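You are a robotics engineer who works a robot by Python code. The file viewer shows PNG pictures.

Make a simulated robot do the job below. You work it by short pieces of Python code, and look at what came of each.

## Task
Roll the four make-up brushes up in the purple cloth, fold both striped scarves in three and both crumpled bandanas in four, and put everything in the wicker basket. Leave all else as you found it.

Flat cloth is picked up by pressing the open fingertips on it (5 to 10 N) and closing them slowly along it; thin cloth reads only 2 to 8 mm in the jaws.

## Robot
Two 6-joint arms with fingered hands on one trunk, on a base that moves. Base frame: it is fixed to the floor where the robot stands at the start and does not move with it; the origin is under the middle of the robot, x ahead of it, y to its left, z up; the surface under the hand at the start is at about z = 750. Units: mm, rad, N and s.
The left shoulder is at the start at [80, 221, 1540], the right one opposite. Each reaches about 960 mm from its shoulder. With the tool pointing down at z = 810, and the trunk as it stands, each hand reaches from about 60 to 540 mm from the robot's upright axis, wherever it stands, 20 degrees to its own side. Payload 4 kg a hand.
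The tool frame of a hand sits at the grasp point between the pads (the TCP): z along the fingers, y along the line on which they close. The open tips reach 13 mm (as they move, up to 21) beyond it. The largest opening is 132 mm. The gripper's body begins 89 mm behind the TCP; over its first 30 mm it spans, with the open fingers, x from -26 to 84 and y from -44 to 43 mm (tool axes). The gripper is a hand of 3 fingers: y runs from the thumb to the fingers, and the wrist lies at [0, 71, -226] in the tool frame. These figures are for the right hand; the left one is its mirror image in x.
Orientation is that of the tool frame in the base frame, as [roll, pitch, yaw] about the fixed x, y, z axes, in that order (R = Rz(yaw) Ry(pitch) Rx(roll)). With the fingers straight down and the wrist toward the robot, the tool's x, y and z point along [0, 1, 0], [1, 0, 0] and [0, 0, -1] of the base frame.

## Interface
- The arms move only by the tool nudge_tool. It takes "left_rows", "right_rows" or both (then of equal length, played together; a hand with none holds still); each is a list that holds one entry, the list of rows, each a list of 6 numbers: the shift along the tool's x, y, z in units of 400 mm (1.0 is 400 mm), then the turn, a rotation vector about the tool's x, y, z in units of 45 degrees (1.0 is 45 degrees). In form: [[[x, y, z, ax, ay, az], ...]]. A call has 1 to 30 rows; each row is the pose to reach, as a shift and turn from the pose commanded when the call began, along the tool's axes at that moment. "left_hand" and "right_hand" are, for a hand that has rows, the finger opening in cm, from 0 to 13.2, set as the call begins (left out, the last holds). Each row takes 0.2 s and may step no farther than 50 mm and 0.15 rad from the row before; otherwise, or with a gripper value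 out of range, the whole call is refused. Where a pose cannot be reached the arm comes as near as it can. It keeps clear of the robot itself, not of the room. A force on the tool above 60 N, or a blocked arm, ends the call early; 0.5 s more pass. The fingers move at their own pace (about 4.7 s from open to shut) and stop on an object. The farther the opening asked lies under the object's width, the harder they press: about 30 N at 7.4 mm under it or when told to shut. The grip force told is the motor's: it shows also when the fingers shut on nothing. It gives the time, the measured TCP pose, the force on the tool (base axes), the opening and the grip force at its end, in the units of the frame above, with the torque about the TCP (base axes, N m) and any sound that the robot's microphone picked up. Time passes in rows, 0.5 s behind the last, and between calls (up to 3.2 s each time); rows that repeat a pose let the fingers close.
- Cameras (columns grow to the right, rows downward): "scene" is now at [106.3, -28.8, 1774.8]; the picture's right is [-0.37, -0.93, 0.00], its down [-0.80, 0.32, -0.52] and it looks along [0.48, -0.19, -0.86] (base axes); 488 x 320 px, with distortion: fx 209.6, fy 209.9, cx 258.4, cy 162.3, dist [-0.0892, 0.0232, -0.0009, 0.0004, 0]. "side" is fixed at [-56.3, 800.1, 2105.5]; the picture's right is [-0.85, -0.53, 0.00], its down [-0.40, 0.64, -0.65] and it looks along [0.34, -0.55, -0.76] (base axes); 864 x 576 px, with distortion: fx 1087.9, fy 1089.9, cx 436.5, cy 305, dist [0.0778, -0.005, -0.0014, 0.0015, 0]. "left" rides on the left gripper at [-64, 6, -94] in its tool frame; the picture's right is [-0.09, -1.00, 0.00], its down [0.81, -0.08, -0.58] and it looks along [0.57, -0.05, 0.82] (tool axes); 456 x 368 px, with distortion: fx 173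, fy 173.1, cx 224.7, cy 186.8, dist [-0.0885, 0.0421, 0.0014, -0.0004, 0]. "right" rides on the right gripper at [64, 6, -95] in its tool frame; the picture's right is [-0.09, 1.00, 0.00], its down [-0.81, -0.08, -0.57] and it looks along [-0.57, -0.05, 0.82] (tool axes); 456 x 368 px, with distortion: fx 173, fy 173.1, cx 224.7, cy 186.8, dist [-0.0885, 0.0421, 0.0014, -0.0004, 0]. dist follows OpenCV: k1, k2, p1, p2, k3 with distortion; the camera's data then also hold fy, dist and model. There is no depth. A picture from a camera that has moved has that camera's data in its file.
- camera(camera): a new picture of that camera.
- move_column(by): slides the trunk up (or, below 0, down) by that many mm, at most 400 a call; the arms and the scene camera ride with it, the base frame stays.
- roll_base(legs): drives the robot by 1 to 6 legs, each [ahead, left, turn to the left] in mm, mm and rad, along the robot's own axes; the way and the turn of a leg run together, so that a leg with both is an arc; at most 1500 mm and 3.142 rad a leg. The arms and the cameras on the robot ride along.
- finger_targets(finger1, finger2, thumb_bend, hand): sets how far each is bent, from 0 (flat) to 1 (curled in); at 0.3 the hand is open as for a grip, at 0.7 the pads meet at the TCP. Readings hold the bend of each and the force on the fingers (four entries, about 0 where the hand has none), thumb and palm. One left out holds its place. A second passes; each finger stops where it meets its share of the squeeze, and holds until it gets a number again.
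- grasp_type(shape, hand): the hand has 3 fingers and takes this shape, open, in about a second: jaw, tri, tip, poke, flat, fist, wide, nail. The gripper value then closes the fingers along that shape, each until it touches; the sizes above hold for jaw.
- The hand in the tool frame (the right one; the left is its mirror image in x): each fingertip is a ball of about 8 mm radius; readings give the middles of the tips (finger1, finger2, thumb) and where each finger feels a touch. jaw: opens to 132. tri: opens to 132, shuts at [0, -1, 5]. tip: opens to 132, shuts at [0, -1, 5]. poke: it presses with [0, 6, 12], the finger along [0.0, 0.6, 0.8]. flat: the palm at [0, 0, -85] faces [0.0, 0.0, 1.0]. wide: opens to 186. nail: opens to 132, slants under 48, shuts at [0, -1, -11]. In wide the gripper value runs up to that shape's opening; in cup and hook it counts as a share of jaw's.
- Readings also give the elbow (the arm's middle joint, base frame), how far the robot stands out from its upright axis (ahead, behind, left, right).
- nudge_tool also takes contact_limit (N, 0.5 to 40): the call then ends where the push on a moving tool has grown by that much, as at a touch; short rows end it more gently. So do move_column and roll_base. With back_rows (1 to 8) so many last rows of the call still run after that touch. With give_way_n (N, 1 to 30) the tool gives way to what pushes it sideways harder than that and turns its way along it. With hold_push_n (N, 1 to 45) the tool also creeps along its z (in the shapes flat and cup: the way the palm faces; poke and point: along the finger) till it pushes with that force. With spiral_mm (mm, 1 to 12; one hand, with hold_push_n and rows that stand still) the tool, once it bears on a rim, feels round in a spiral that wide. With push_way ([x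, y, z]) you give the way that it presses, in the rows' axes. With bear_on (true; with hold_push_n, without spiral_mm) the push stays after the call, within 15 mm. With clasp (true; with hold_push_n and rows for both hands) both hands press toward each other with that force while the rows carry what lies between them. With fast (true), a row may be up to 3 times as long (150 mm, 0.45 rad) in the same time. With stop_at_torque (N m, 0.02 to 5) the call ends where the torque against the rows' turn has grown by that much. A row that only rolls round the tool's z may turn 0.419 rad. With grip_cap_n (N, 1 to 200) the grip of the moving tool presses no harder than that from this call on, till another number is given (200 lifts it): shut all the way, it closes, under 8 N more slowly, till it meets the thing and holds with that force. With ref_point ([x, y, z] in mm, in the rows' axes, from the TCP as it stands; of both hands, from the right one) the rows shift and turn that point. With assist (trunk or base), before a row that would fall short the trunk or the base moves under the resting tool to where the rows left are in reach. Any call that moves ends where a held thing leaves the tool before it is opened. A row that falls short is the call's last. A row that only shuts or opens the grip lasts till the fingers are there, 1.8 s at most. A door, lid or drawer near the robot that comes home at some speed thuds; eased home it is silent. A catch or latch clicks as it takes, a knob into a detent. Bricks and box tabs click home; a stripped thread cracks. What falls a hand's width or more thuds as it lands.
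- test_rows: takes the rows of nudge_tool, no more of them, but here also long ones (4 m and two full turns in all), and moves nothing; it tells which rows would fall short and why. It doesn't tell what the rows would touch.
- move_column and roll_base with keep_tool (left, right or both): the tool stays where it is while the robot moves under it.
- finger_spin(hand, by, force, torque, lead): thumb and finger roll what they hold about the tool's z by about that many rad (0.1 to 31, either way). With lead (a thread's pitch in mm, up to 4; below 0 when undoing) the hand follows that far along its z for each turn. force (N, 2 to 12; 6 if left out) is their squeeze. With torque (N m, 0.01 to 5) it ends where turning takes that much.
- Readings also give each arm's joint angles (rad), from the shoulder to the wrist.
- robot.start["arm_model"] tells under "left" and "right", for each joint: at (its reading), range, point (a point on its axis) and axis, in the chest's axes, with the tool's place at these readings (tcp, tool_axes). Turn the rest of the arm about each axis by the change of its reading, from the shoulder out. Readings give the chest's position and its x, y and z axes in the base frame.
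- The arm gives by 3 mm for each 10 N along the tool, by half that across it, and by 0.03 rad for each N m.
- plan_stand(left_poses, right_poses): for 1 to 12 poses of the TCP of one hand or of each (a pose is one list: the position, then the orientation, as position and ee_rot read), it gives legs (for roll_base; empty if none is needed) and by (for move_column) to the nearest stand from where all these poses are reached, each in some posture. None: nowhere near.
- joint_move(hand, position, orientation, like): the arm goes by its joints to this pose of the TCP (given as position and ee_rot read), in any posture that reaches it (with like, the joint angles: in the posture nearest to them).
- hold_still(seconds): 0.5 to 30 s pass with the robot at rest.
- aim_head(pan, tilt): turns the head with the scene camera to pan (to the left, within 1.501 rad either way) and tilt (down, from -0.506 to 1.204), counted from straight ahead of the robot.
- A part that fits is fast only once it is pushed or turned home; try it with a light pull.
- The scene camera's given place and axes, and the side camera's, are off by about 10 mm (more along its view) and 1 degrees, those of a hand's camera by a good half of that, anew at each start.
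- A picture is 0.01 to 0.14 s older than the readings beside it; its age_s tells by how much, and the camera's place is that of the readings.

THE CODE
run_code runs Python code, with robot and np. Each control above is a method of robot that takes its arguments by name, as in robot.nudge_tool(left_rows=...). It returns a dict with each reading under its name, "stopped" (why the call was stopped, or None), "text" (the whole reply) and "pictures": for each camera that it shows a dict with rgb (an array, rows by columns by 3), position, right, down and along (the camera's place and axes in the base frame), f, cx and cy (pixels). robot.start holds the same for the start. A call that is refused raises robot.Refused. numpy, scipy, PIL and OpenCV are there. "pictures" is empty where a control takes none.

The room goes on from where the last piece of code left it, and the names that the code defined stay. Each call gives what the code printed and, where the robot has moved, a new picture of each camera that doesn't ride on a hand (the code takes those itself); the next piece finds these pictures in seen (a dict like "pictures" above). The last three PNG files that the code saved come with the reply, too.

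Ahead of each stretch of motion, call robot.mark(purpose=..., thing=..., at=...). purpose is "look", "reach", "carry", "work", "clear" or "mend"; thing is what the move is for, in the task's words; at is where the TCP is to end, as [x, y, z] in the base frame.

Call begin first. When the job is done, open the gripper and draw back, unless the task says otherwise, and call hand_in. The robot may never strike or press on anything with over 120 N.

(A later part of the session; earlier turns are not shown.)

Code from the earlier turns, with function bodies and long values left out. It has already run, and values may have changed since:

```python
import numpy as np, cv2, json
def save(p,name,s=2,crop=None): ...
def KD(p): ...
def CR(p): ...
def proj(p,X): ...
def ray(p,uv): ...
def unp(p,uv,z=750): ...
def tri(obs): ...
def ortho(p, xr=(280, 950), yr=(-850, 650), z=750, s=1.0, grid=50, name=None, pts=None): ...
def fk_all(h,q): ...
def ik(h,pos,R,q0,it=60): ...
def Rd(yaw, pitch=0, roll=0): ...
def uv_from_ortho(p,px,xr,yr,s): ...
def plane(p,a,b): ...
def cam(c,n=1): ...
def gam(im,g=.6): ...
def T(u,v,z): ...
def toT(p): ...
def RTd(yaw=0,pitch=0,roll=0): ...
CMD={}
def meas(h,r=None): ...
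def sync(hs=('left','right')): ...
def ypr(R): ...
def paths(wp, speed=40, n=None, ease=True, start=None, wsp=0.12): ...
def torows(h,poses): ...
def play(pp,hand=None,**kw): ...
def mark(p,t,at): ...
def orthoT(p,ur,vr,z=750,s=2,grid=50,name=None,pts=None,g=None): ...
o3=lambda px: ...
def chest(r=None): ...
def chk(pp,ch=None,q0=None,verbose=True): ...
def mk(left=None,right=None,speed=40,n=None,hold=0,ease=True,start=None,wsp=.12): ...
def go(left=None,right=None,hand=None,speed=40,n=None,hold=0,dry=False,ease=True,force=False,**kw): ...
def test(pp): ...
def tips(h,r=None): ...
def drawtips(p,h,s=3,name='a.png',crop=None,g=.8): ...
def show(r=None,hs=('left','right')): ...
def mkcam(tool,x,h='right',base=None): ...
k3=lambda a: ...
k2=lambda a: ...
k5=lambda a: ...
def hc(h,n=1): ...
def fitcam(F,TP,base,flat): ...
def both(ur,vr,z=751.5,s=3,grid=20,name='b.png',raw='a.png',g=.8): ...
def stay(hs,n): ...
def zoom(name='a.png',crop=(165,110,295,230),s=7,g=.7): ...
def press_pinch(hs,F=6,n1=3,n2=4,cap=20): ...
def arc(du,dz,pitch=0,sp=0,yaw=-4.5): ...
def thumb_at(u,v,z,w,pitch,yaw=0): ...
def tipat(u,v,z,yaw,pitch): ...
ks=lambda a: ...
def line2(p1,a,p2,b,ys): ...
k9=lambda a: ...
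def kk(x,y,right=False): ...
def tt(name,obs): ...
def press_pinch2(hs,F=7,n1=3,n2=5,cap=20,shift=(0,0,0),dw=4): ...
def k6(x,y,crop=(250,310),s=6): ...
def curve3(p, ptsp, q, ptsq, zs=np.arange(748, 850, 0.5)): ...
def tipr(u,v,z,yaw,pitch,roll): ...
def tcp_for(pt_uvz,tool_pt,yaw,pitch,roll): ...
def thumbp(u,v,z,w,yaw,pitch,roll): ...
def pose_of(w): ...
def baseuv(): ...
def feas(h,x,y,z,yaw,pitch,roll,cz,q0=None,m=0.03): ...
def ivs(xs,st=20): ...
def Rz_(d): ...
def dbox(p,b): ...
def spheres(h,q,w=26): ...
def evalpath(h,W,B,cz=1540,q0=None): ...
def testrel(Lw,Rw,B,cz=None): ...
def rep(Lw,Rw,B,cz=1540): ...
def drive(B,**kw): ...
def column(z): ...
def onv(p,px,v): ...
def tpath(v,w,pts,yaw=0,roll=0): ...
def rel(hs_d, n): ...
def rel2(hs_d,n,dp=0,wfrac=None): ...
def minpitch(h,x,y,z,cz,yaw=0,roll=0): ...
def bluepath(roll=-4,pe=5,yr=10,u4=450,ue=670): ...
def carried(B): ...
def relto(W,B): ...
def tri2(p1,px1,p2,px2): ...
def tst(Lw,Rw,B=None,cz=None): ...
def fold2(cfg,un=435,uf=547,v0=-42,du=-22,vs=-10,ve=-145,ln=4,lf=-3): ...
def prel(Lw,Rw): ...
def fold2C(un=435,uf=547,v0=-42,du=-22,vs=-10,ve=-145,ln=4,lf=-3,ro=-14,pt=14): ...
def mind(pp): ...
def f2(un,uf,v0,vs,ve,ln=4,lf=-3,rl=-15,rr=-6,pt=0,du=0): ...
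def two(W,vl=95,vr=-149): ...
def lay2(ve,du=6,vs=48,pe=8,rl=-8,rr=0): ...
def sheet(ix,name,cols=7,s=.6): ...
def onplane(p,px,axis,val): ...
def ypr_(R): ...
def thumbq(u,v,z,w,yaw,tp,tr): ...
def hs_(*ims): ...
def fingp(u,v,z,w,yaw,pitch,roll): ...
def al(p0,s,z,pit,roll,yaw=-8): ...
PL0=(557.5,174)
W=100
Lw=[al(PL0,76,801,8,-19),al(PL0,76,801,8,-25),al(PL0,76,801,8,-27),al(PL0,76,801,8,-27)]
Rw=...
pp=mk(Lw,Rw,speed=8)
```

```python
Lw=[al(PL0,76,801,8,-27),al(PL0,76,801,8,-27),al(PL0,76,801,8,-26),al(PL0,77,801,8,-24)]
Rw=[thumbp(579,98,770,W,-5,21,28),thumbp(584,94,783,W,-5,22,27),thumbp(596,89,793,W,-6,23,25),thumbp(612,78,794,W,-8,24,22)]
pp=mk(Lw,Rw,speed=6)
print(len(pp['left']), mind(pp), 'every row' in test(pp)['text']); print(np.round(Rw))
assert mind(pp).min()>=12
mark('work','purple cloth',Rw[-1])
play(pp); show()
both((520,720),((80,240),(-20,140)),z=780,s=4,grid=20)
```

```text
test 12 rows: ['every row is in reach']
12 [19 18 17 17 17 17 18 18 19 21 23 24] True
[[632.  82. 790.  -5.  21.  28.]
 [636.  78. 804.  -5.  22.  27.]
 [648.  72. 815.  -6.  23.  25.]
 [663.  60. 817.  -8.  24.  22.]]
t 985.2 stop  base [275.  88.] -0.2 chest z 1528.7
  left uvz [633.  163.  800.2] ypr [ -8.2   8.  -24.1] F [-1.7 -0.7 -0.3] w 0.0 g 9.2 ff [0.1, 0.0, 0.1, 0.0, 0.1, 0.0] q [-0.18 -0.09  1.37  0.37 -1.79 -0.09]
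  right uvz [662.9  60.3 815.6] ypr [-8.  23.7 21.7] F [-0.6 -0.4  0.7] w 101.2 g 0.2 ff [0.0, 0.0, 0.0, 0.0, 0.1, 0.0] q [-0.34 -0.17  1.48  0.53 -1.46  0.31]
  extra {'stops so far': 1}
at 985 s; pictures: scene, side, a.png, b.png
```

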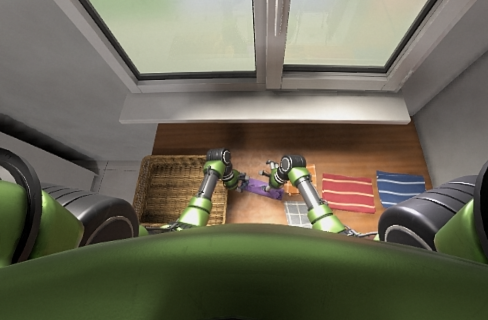

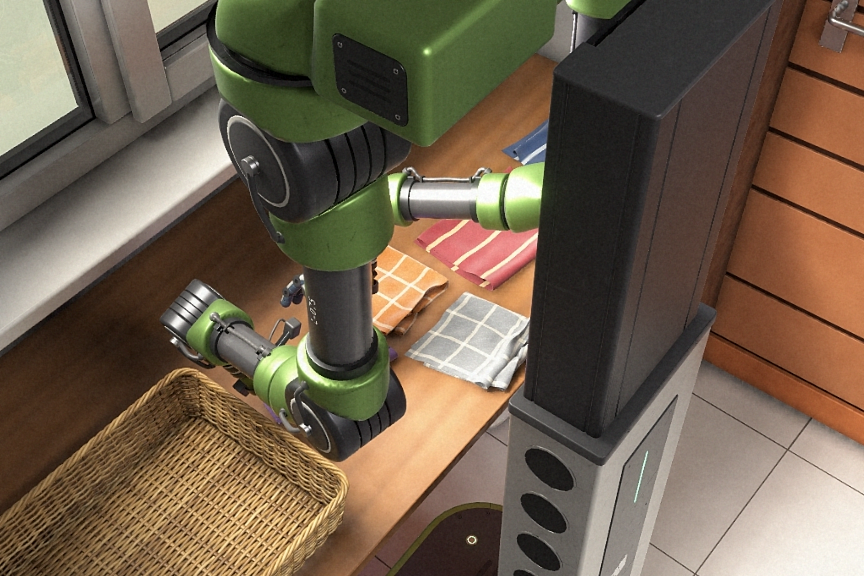

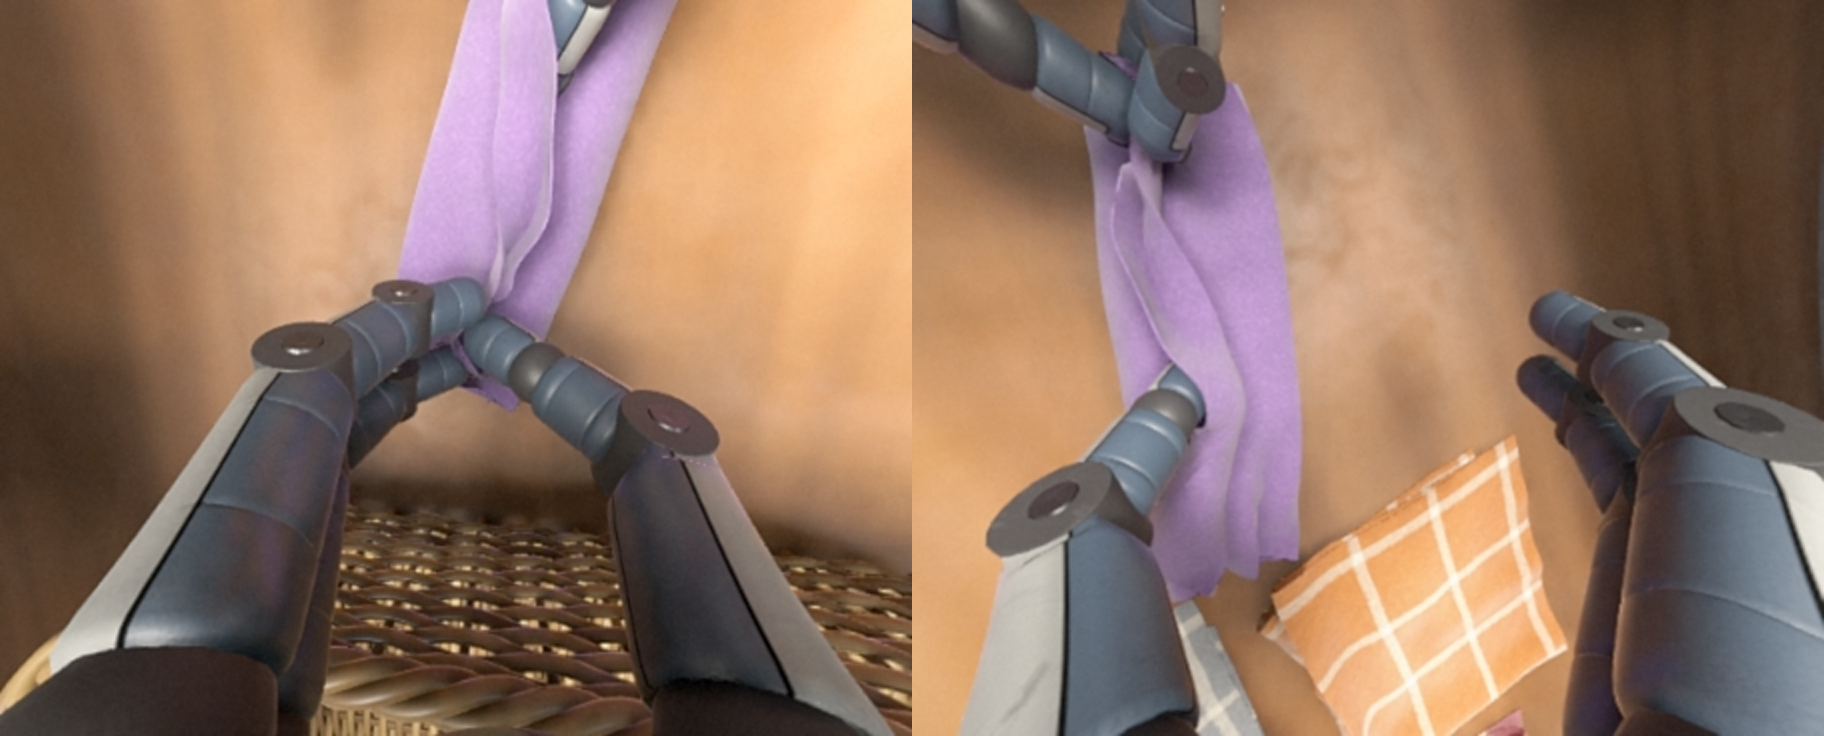

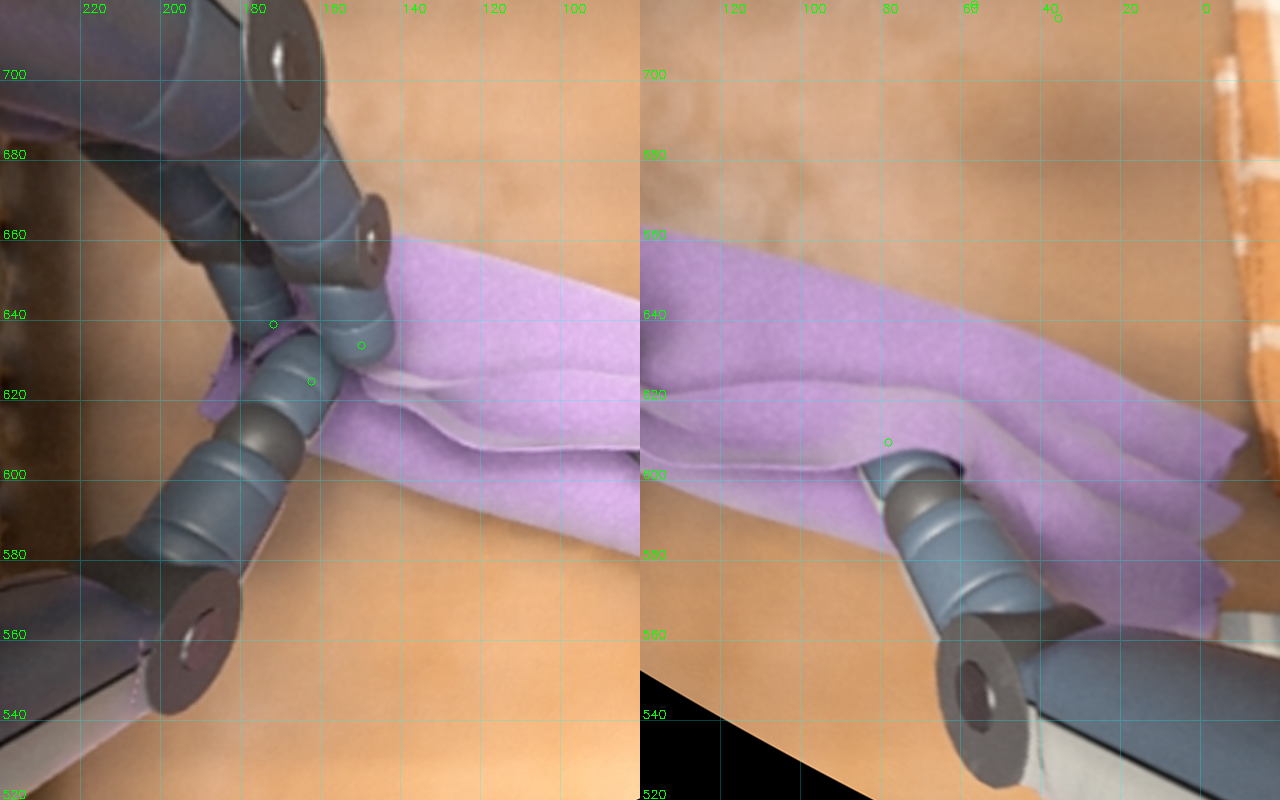

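```python
Lw=[al(PL0,78,801,8,-22),al(PL0,79,801,8,-19),al(PL0,80,801,8,-16)]
Rw=[thumbp(626,70,794,W,-10,22,16),thumbp(640,58,793,W,-12,20,11),thumbp(650,46,789,W,-14,18,8)]
pp=mk(Lw,Rw,speed=6)
print(len(pp['left']), mind(pp), 'every row' in test(pp)['text']); print(np.round(Rw))
b,hd=baseuv(); rep(Lw,Rw,(b[0],b[1],hd),1529)
assert mind(pp).min()>=12
mark('work','purple cloth',Rw[-1])
play(pp); show()
both((520,720),((80,240),(-20,140)),z=780,s=4,grid=20)
```

```text
test 11 rows: ['every row is in reach']
11 [24 24 25 27 29 33 36 40 44 47 49] True
[[678.  53. 816. -10.  22.  16.]
 [692.  42. 814. -12.  20.  11.]
 [703.  29. 809. -14.  18.   8.]]
  left ok 111 mg [0.22, 0.21, 0.2] clear []
  right ok 111 mg [0.48, 0.43, 0.39] clear []
t 988.0 stop  base [275.  88.] -0.2 chest z 1528.7
  left uvz [636.4 162.2 800.2] ypr [ -8.1   7.9 -16.2] F [-1.3 -1.   0.6] w 0.0 g 9.2 ff [0.0, 0.1, 0.0, 0.1, 0.1, 0.0] q [-0.27 -0.07  1.39  0.3  -1.81  0.05]
  right uvz [702.2  29.4 807.4] ypr [-14.   17.9   7.9] F [-0.6  0.2  1.1] w 101.2 g 0.1 ff [0.1, 0.1, 0.0, 0.0, 0.0, 0.1] q [-0.32 -0.    1.35  0.39 -1.61  0.48]
  extra {'stops so far': 1}
at 988 s; pictures: scene, side, a.png, b.png
```

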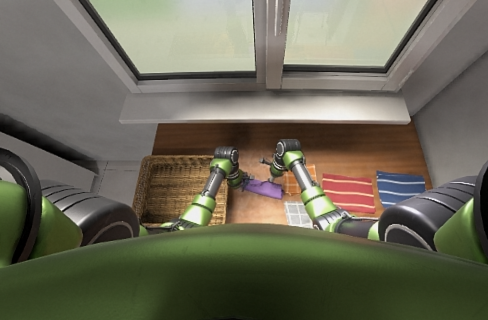

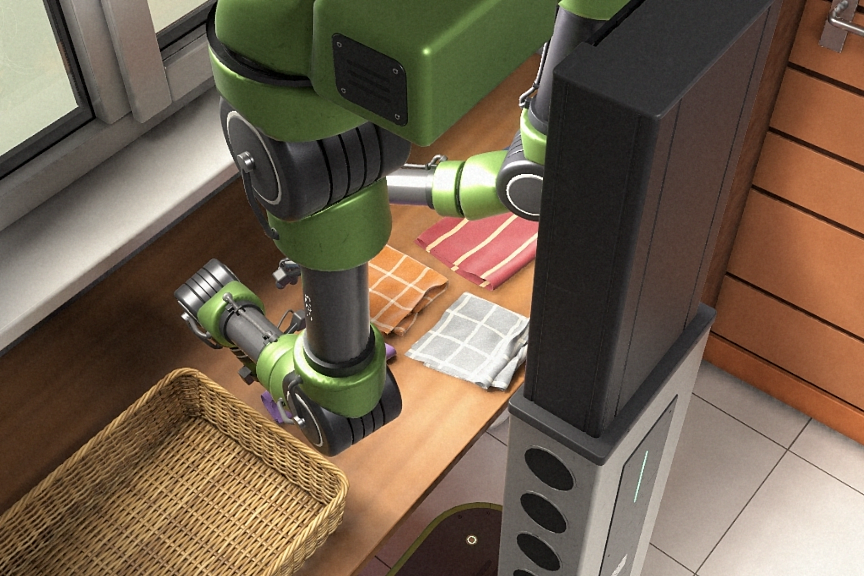

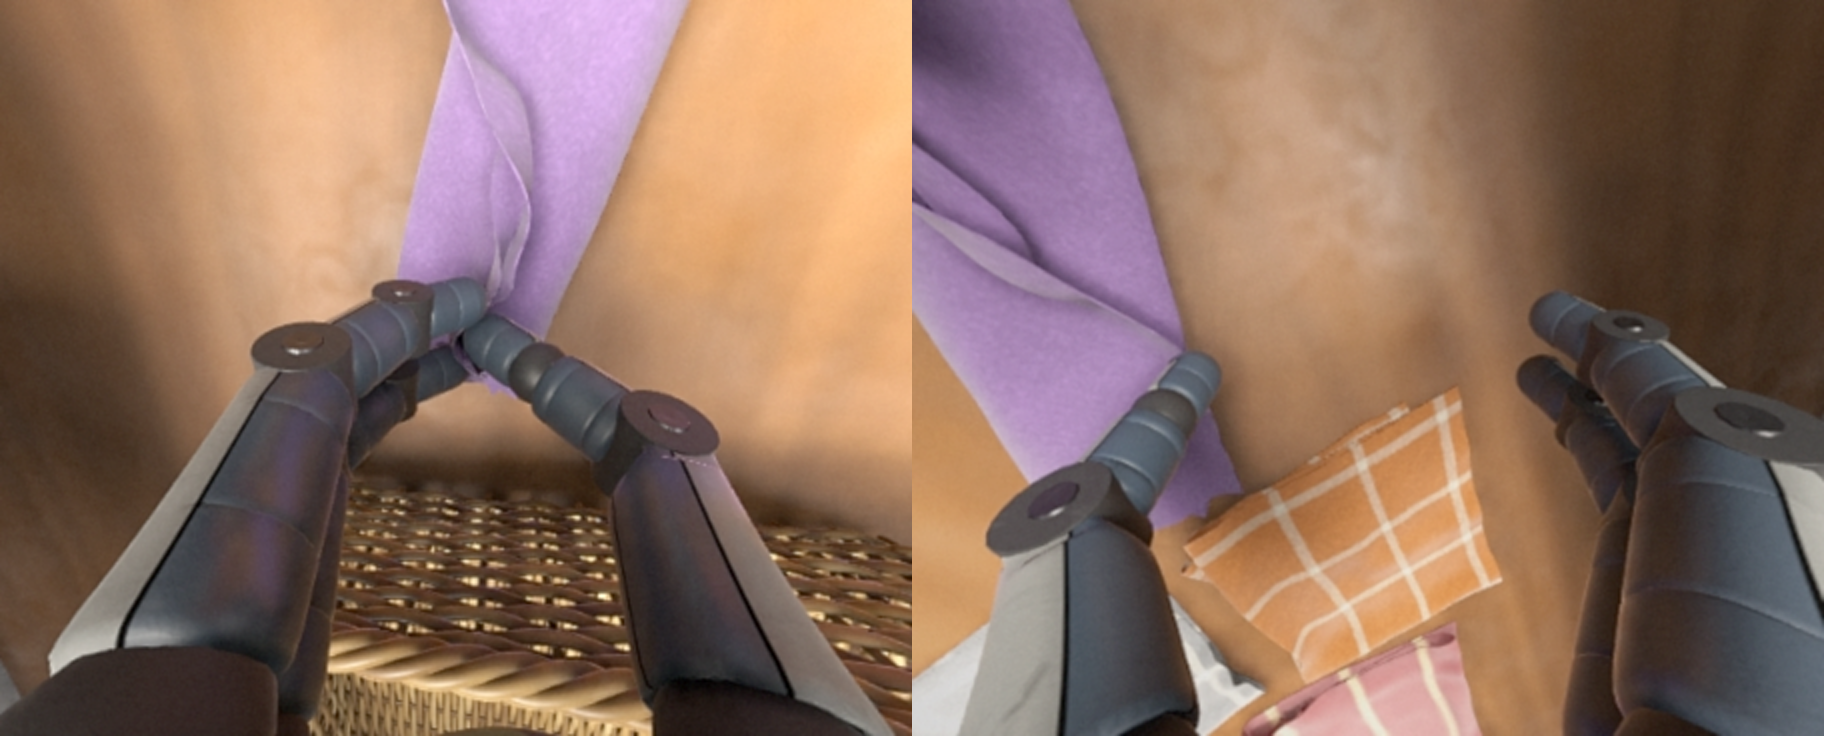

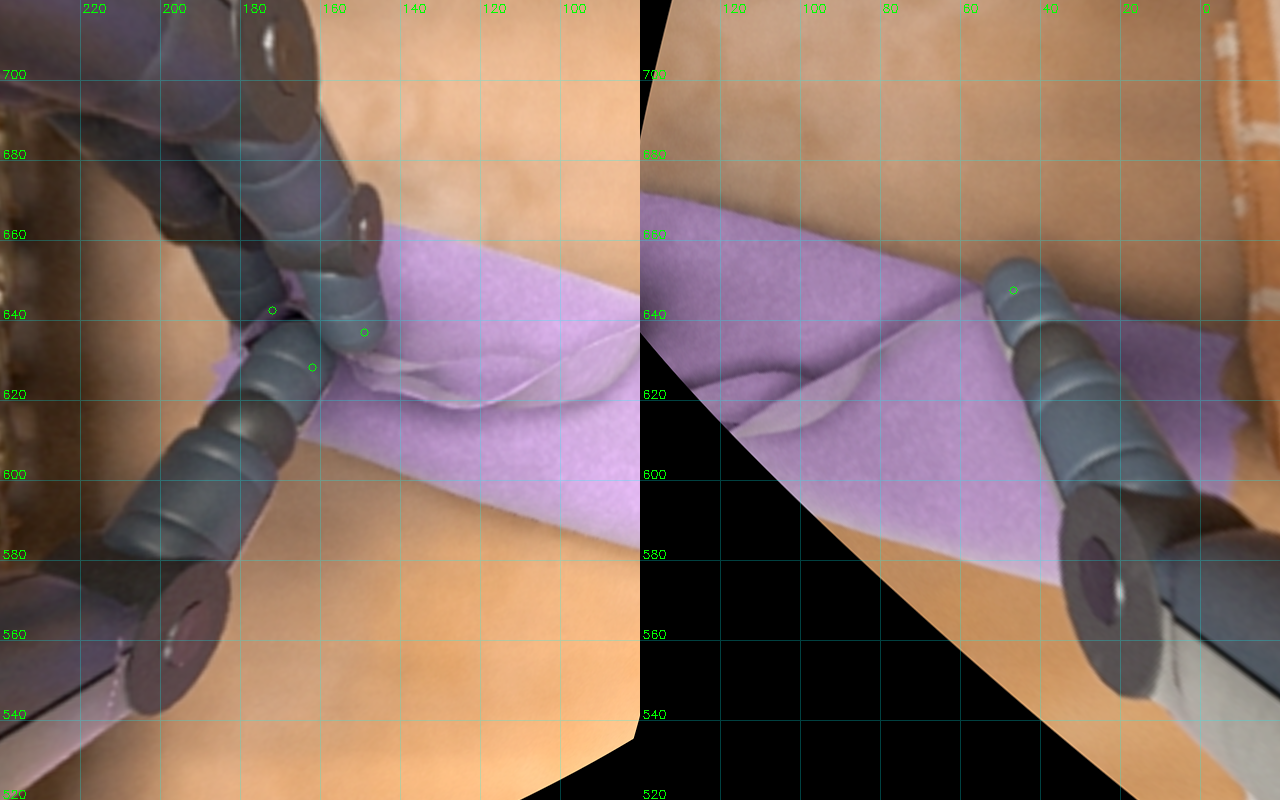

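```python
Lw=[thumbp(629,161,795,20,-10,11,-14),thumbp(633,158,795,40,-12,15,-11),thumbp(652,152,795,44,-13,18,-9),thumbp(670,147,790,44,-14,18,-8)]
pp=mk(Lw,None,speed=5)
pp['right']=[CMD['right']]*len(pp['left'])
print(len(pp['left']), mind(pp), 'every row' in test(pp)['text']); print(np.round(Lw))
assert mind(pp).min()>=12
mark('work','purple cloth',Lw[-1])
play({'left':pp['left']},hand={'left':44}); show()
both((540,740),((80,240),(-20,140)),z=780,s=4,grid=20)
```

```text
test 15 rows: ['every row is in reach']
15 [48 46 43 40 37 34 30 26 22 18 14 10  6  2  1] True
[[646. 160. 803. -10.  11. -14.]
 [659. 154. 807. -12.  15. -11.]
 [679. 147. 809. -13.  18.  -9.]
 [697. 142. 804. -14.  18.  -8.]]
Traceback (most recent call last):
  File "code399", line 6, in <module>
    assert mind(pp).min()>=12
           ^^^^^^^^^^^^^^^^^^
AssertionError
at 989 s; pictures: scene, side
```

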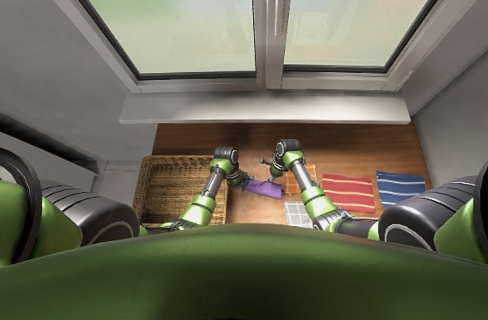

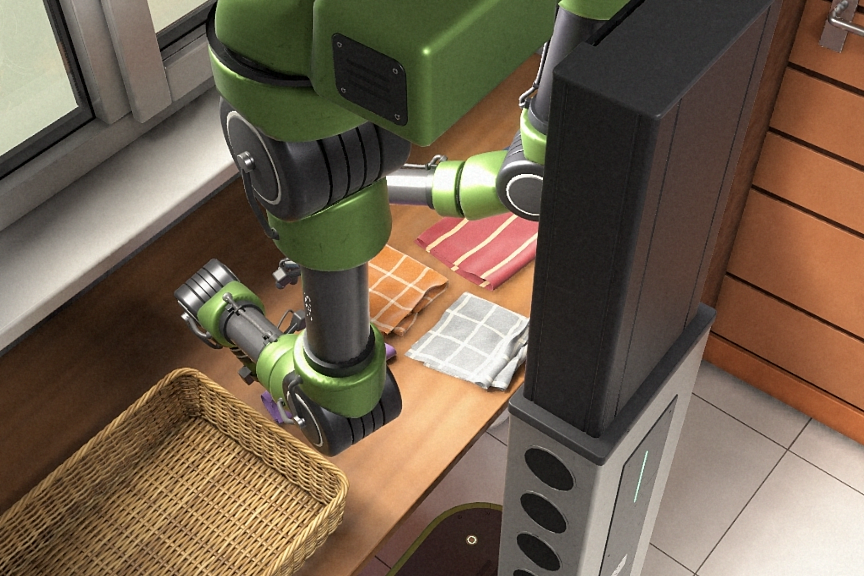

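```python
Lw=[thumbp(629,161,795,20,-9,11,-17),thumbp(633,158,795,40,-10,15,-18),thumbp(652,152,795,44,-10,18,-20),thumbp(670,147,790,44,-10,18,-21)]
pp=mk(Lw,None,speed=5)
pp['right']=[CMD['right']]*len(pp['left'])
print(len(pp['left']), mind(pp), 'every row' in test(pp)['text']); print(np.round(Lw))
assert mind(pp).min()>=12
mark('work','purple cloth',Lw[-1])
play({'left':pp['left']},hand={'left':44}); show()
both((540,740),((80,240),(-20,140)),z=780,s=4,grid=20)
```

```text
test 15 rows: ['every row is in reach']
15 [48 47 46 44 42 40 37 34 31 28 25 21 18 15 14] True
[[646. 161. 803.  -9.  11. -17.]
 [659. 157. 807. -10.  15. -18.]
 [679. 152. 809. -10.  18. -20.]
 [697. 147. 804. -10.  18. -21.]]
t 992.0 stop  base [275.  88.] -0.2 chest z 1528.7
  left uvz [697.  147.9 804. ] ypr [-10.1  18.1 -20.8] F [-2.4 -0.3  1. ] w 43.9 g 0.1 ff [0.0, 0.1, 0.1, 0.0, 0.0, 0.0] q [-0.25 -0.03  1.35  0.31 -1.63 -0.01]
  right uvz [702.1  29.4 807.4] ypr [-14.   17.9   7.9] F [-0.6  0.   1.2] w 101.2 g 0.0 ff [0.0, 0.1, 0.0, 0.1, 0.0, 0.0] q [-0.32 -0.01  1.35  0.39 -1.61  0.48]
  extra {'stops so far': 1}
at 992 s; pictures: scene, side, a.png, b.png
```

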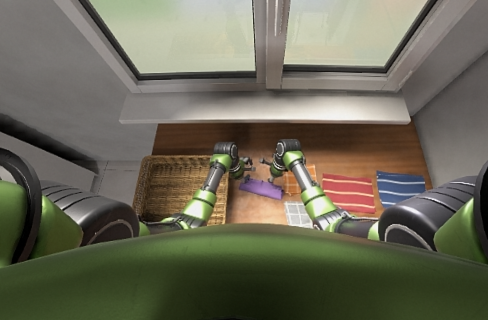

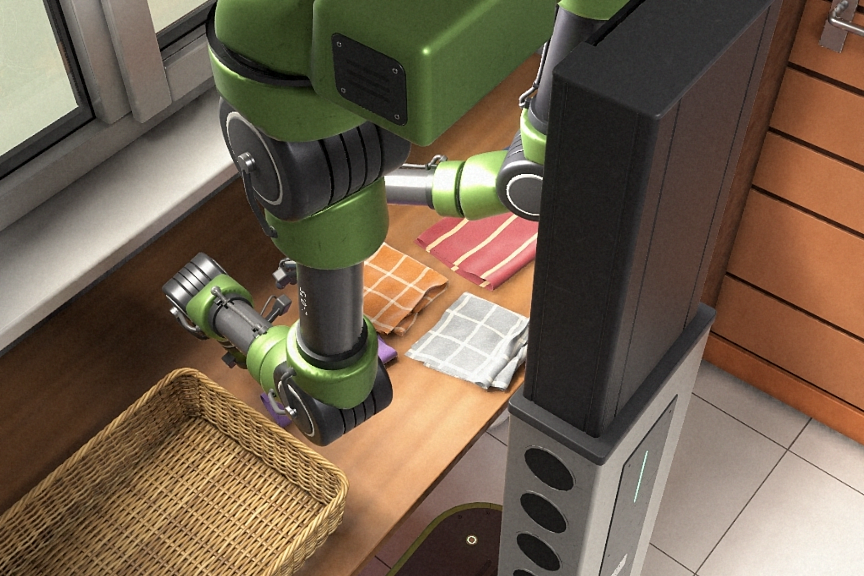

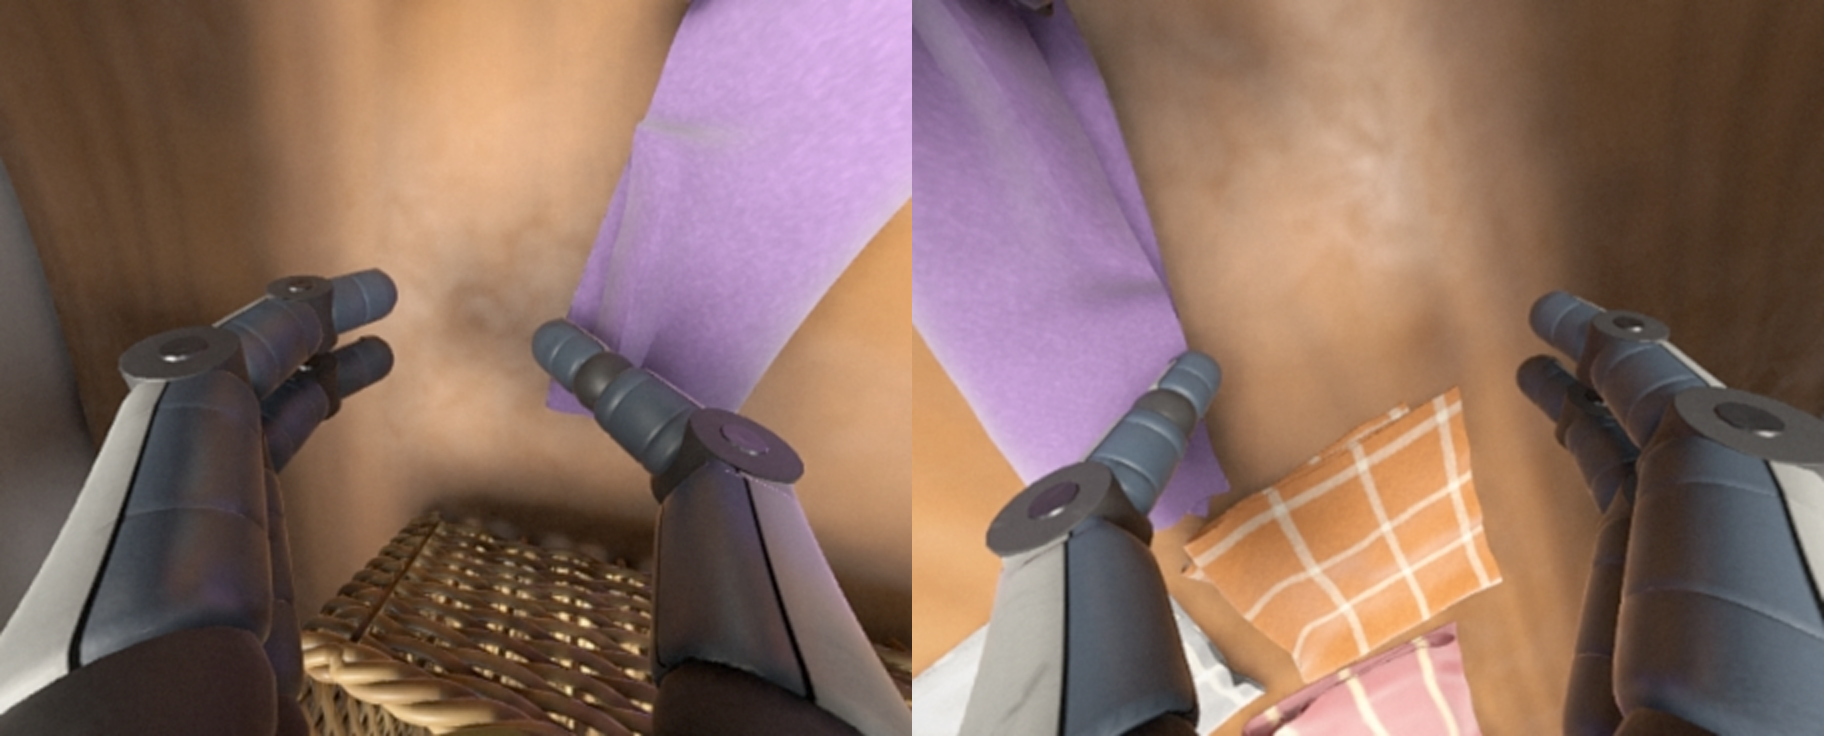

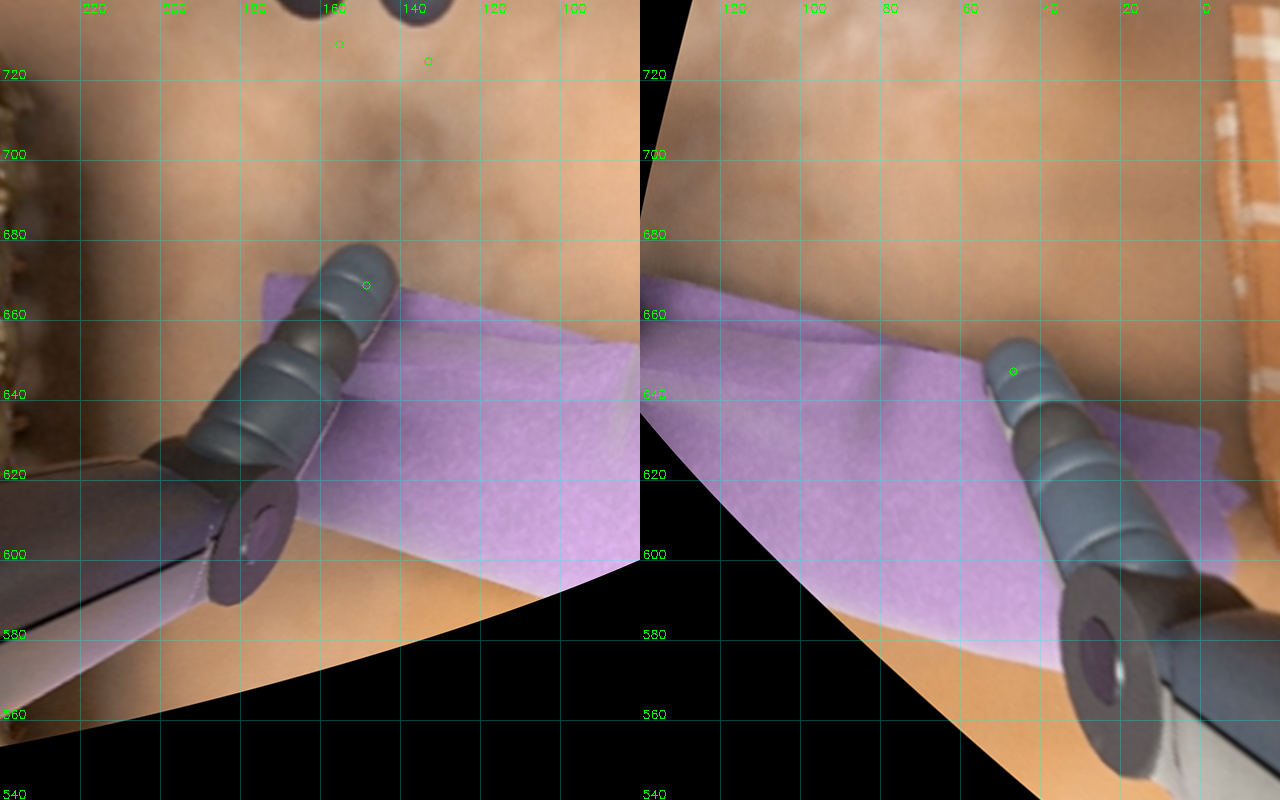

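```python
Lw=[(690,160,822,-11,17,-14),(648,190,816,-13,8,-3)]
Rw=[(685,20,826,-14,17,6),(602,-10,816,-13,8,0)]
pp=mk(Lw,Rw,speed=14)
print(len(pp['left']), mind(pp), 'every row' in test(pp)['text'])
assert mind(pp).min()>=12
mark('reach','purple cloth rolled round the brushes',Lw[-1])
play(pp,hand={'left':76,'right':76}); show()
both((540,720),((100,240),(-60,80)),z=772,s=5,grid=20)
p=cam('side',3); save(p,'c.png',4,(200,300,440,480))
```

```text
test 10 rows: ['every row is in reach']
10 [14 14 16 19 23 28 32 37 40 42] True
t 994.5 stop  base [275.  88.] -0.2 chest z 1528.7
  left uvz [647.7 190.9 815.2] ypr [-13.    8.2  -3. ] F [-0.7 -1.   0.1] w 75.8 g 0.0 ff [0.0, 0.0, 0.1, 0.1, 0.0, 0.0] q [-0.35 -0.05  1.42  0.08 -1.92  0.12]
  right uvz [601.3 -10.1 815.6] ypr [-13.3   8.1  -0.2] F [0.1 0.5 0.6] w 76.4 g 0.1 ff [0.0, 0.1, 0.0, 0.0, 0.0, 0.0] q [-0.37 -0.17  1.55  0.34 -1.82  0.61]
  extra {'stops so far': 1}
at 995 s; pictures: scene, side, a.png, b.png, c.png
```

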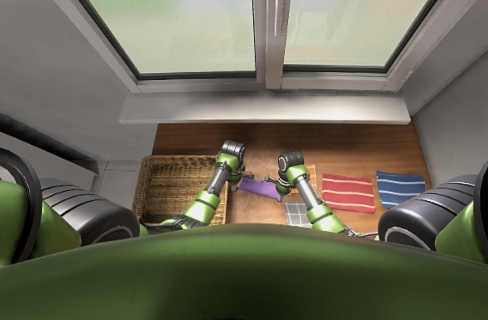

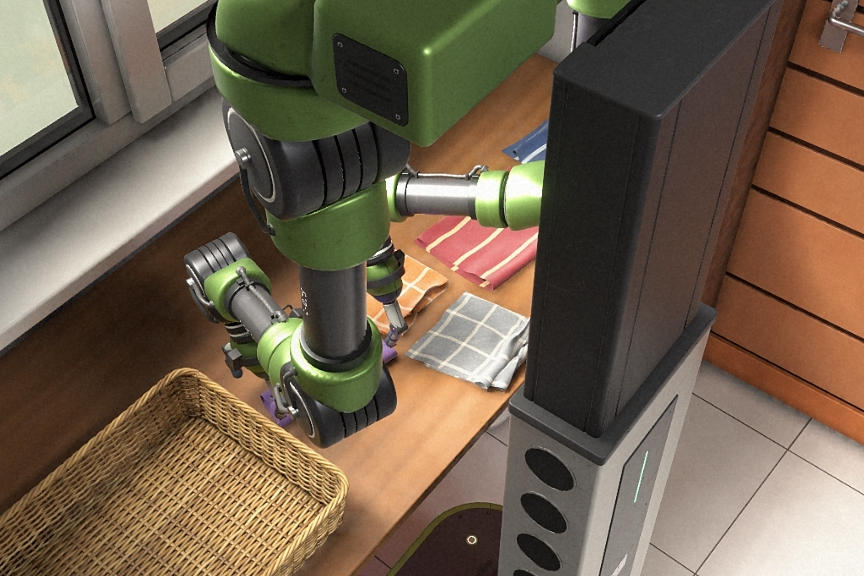

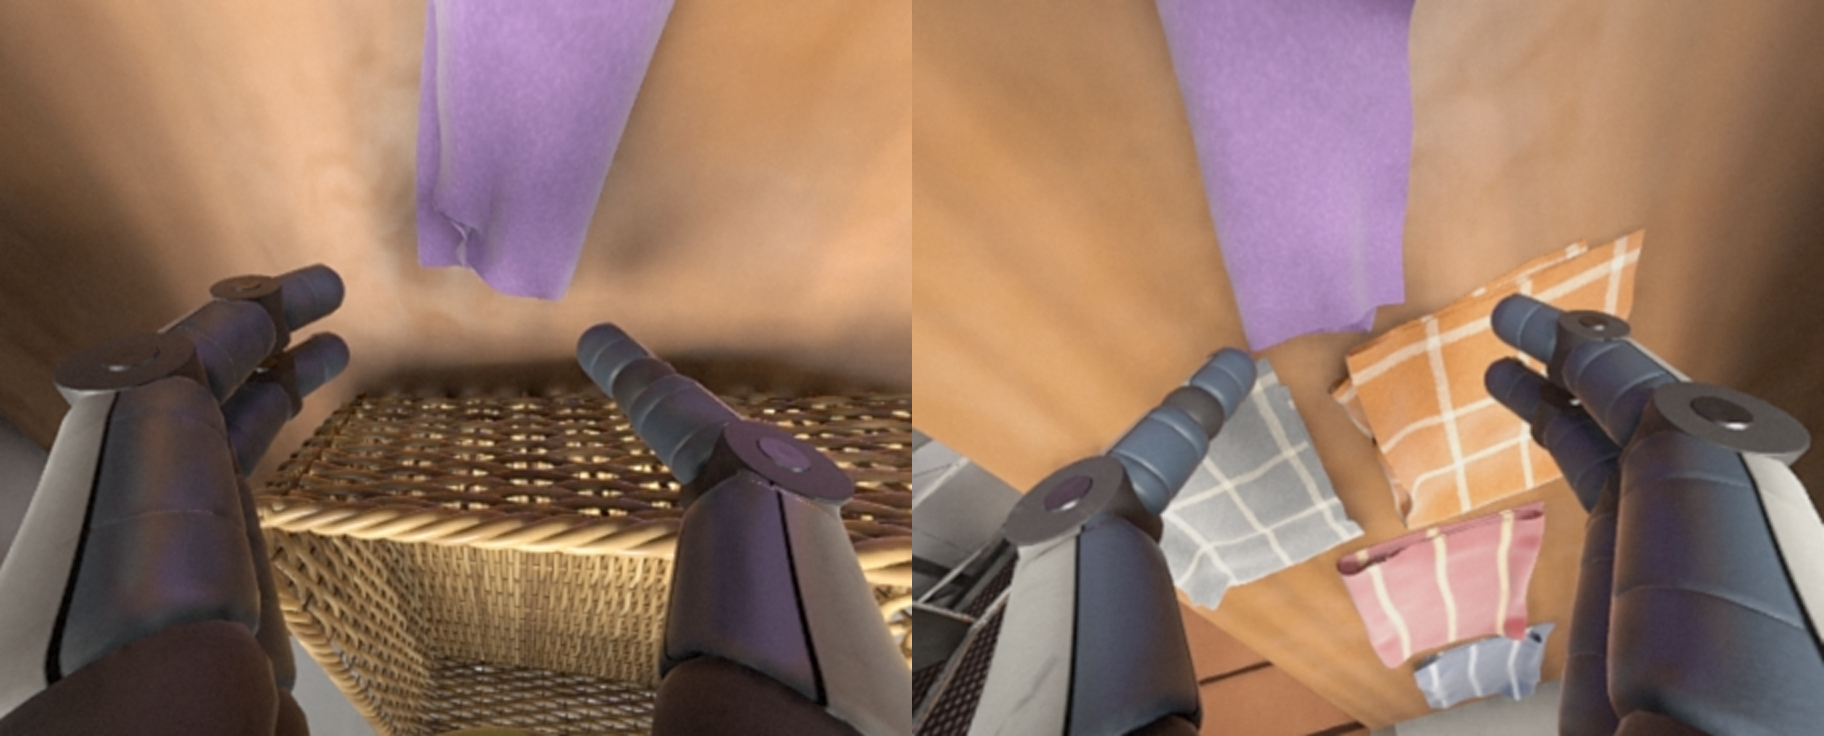

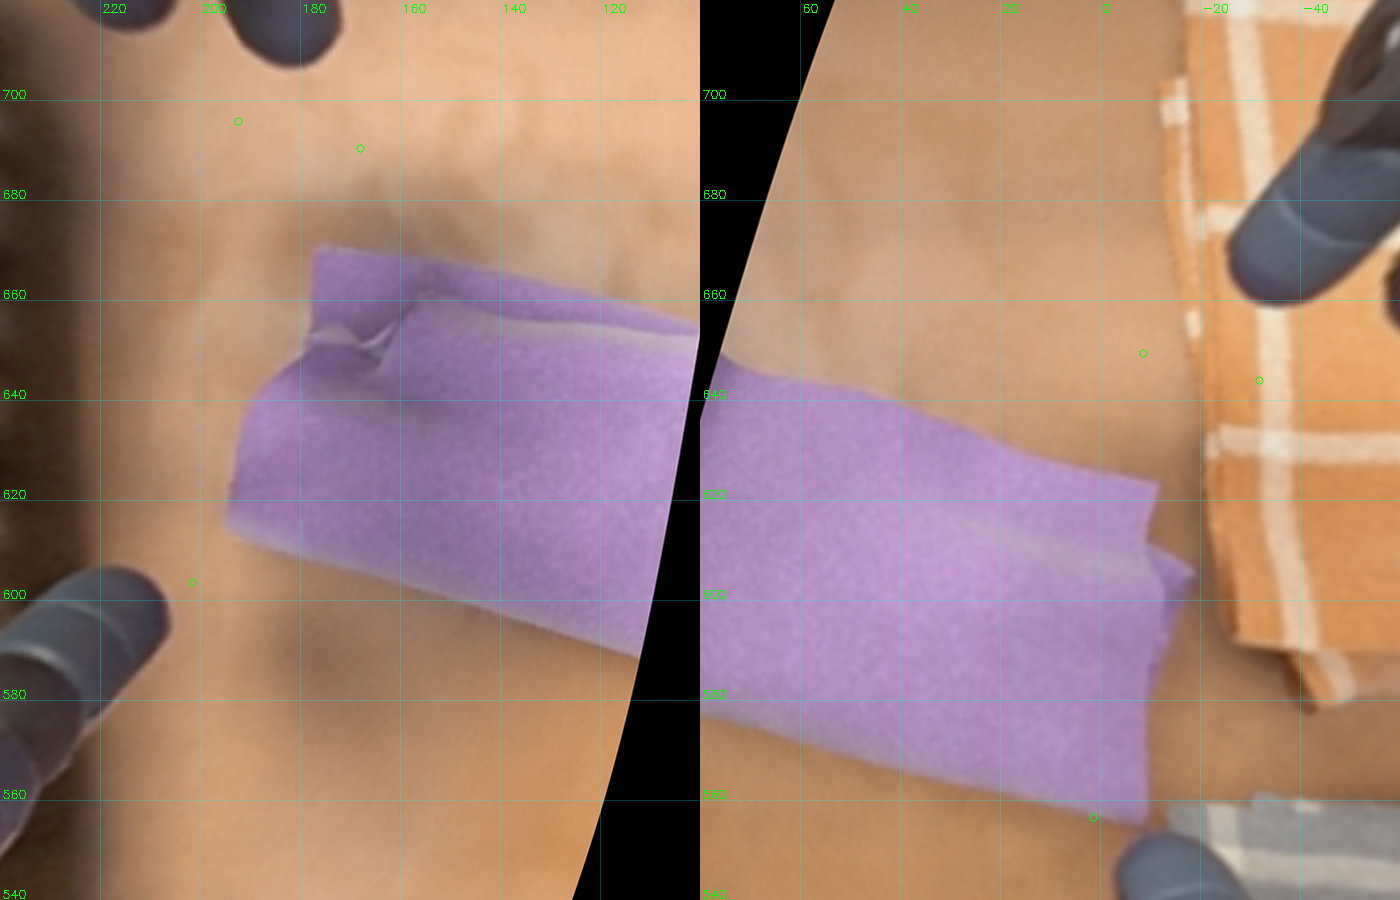

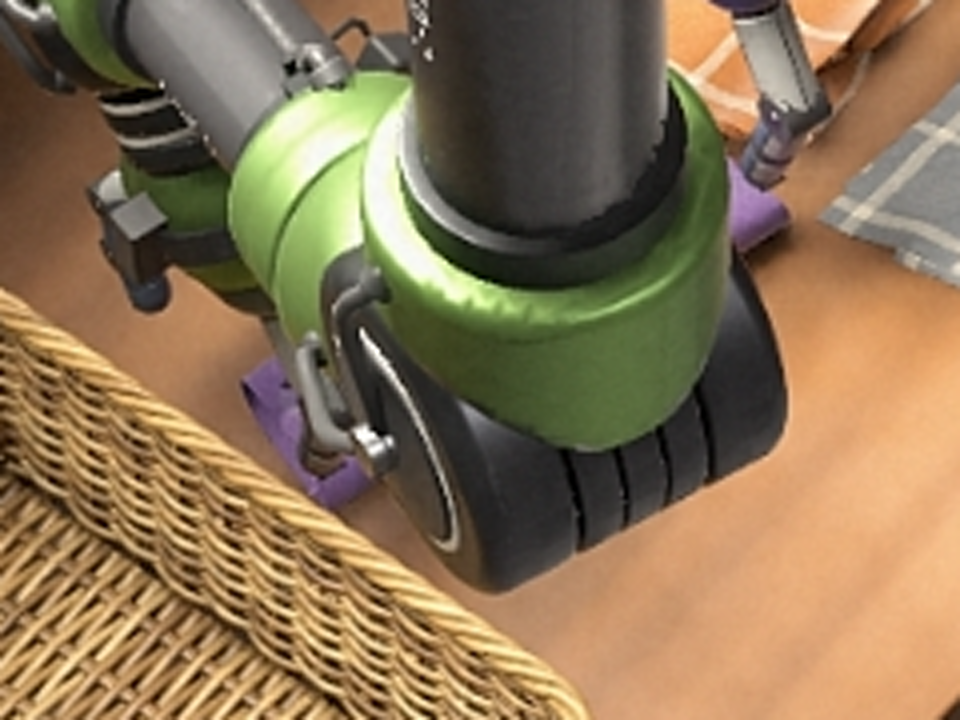

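```python
Lw=[(642,179,792,-16,4,-2),(640,175.5,766.3,-17,1,-1)]
Rw=[(594,-1,792,-10,4,0),(591,2,766.3,-9,1,0)]
pp=mk(Lw,Rw,speed=9)
print(len(pp['left']), mind(pp), 'every row' in test(pp)['text'])
assert mind(pp).min()>=12
mark('reach','purple cloth rolled round the brushes',Lw[-1])
play(pp,hand={'left':72,'right':80}); show()
both((540,720),((100,240),(-60,80)),z=765,s=5,grid=20)
```

```text
test 8 rows: ['every row is in reach']
8 [39 32 26 22 18 16 14 14] True
t 996.5 stop  base [275.  88.] -0.2 chest z 1528.7
  left uvz [639.8 176.6 765.5] ypr [-17.    1.2  -1.2] F [ 0.1 -0.7  1.1] w 72.0 g 0.1 ff [0.1, 0.1, 0.0, 0.0, 0.4, 0.0] q [-0.4   0.1   1.08  0.08 -1.85  0.09]
  right uvz [590.7   2.  765.9] ypr [-8.8  1.  -0.3] F [-1.   0.4  0.1] w 80.0 g 0.0 ff [0.0, 0.0, 0.1, 0.1, 0.0, 0.1] q [-0.4  -0.05  1.25  0.35 -1.79  0.53]
  extra {'left_touch': [None, None, [4.5, -49.9, 14.0]], 'stops so far': 1}
at 997 s; pictures: scene, side, a.png, b.png
```

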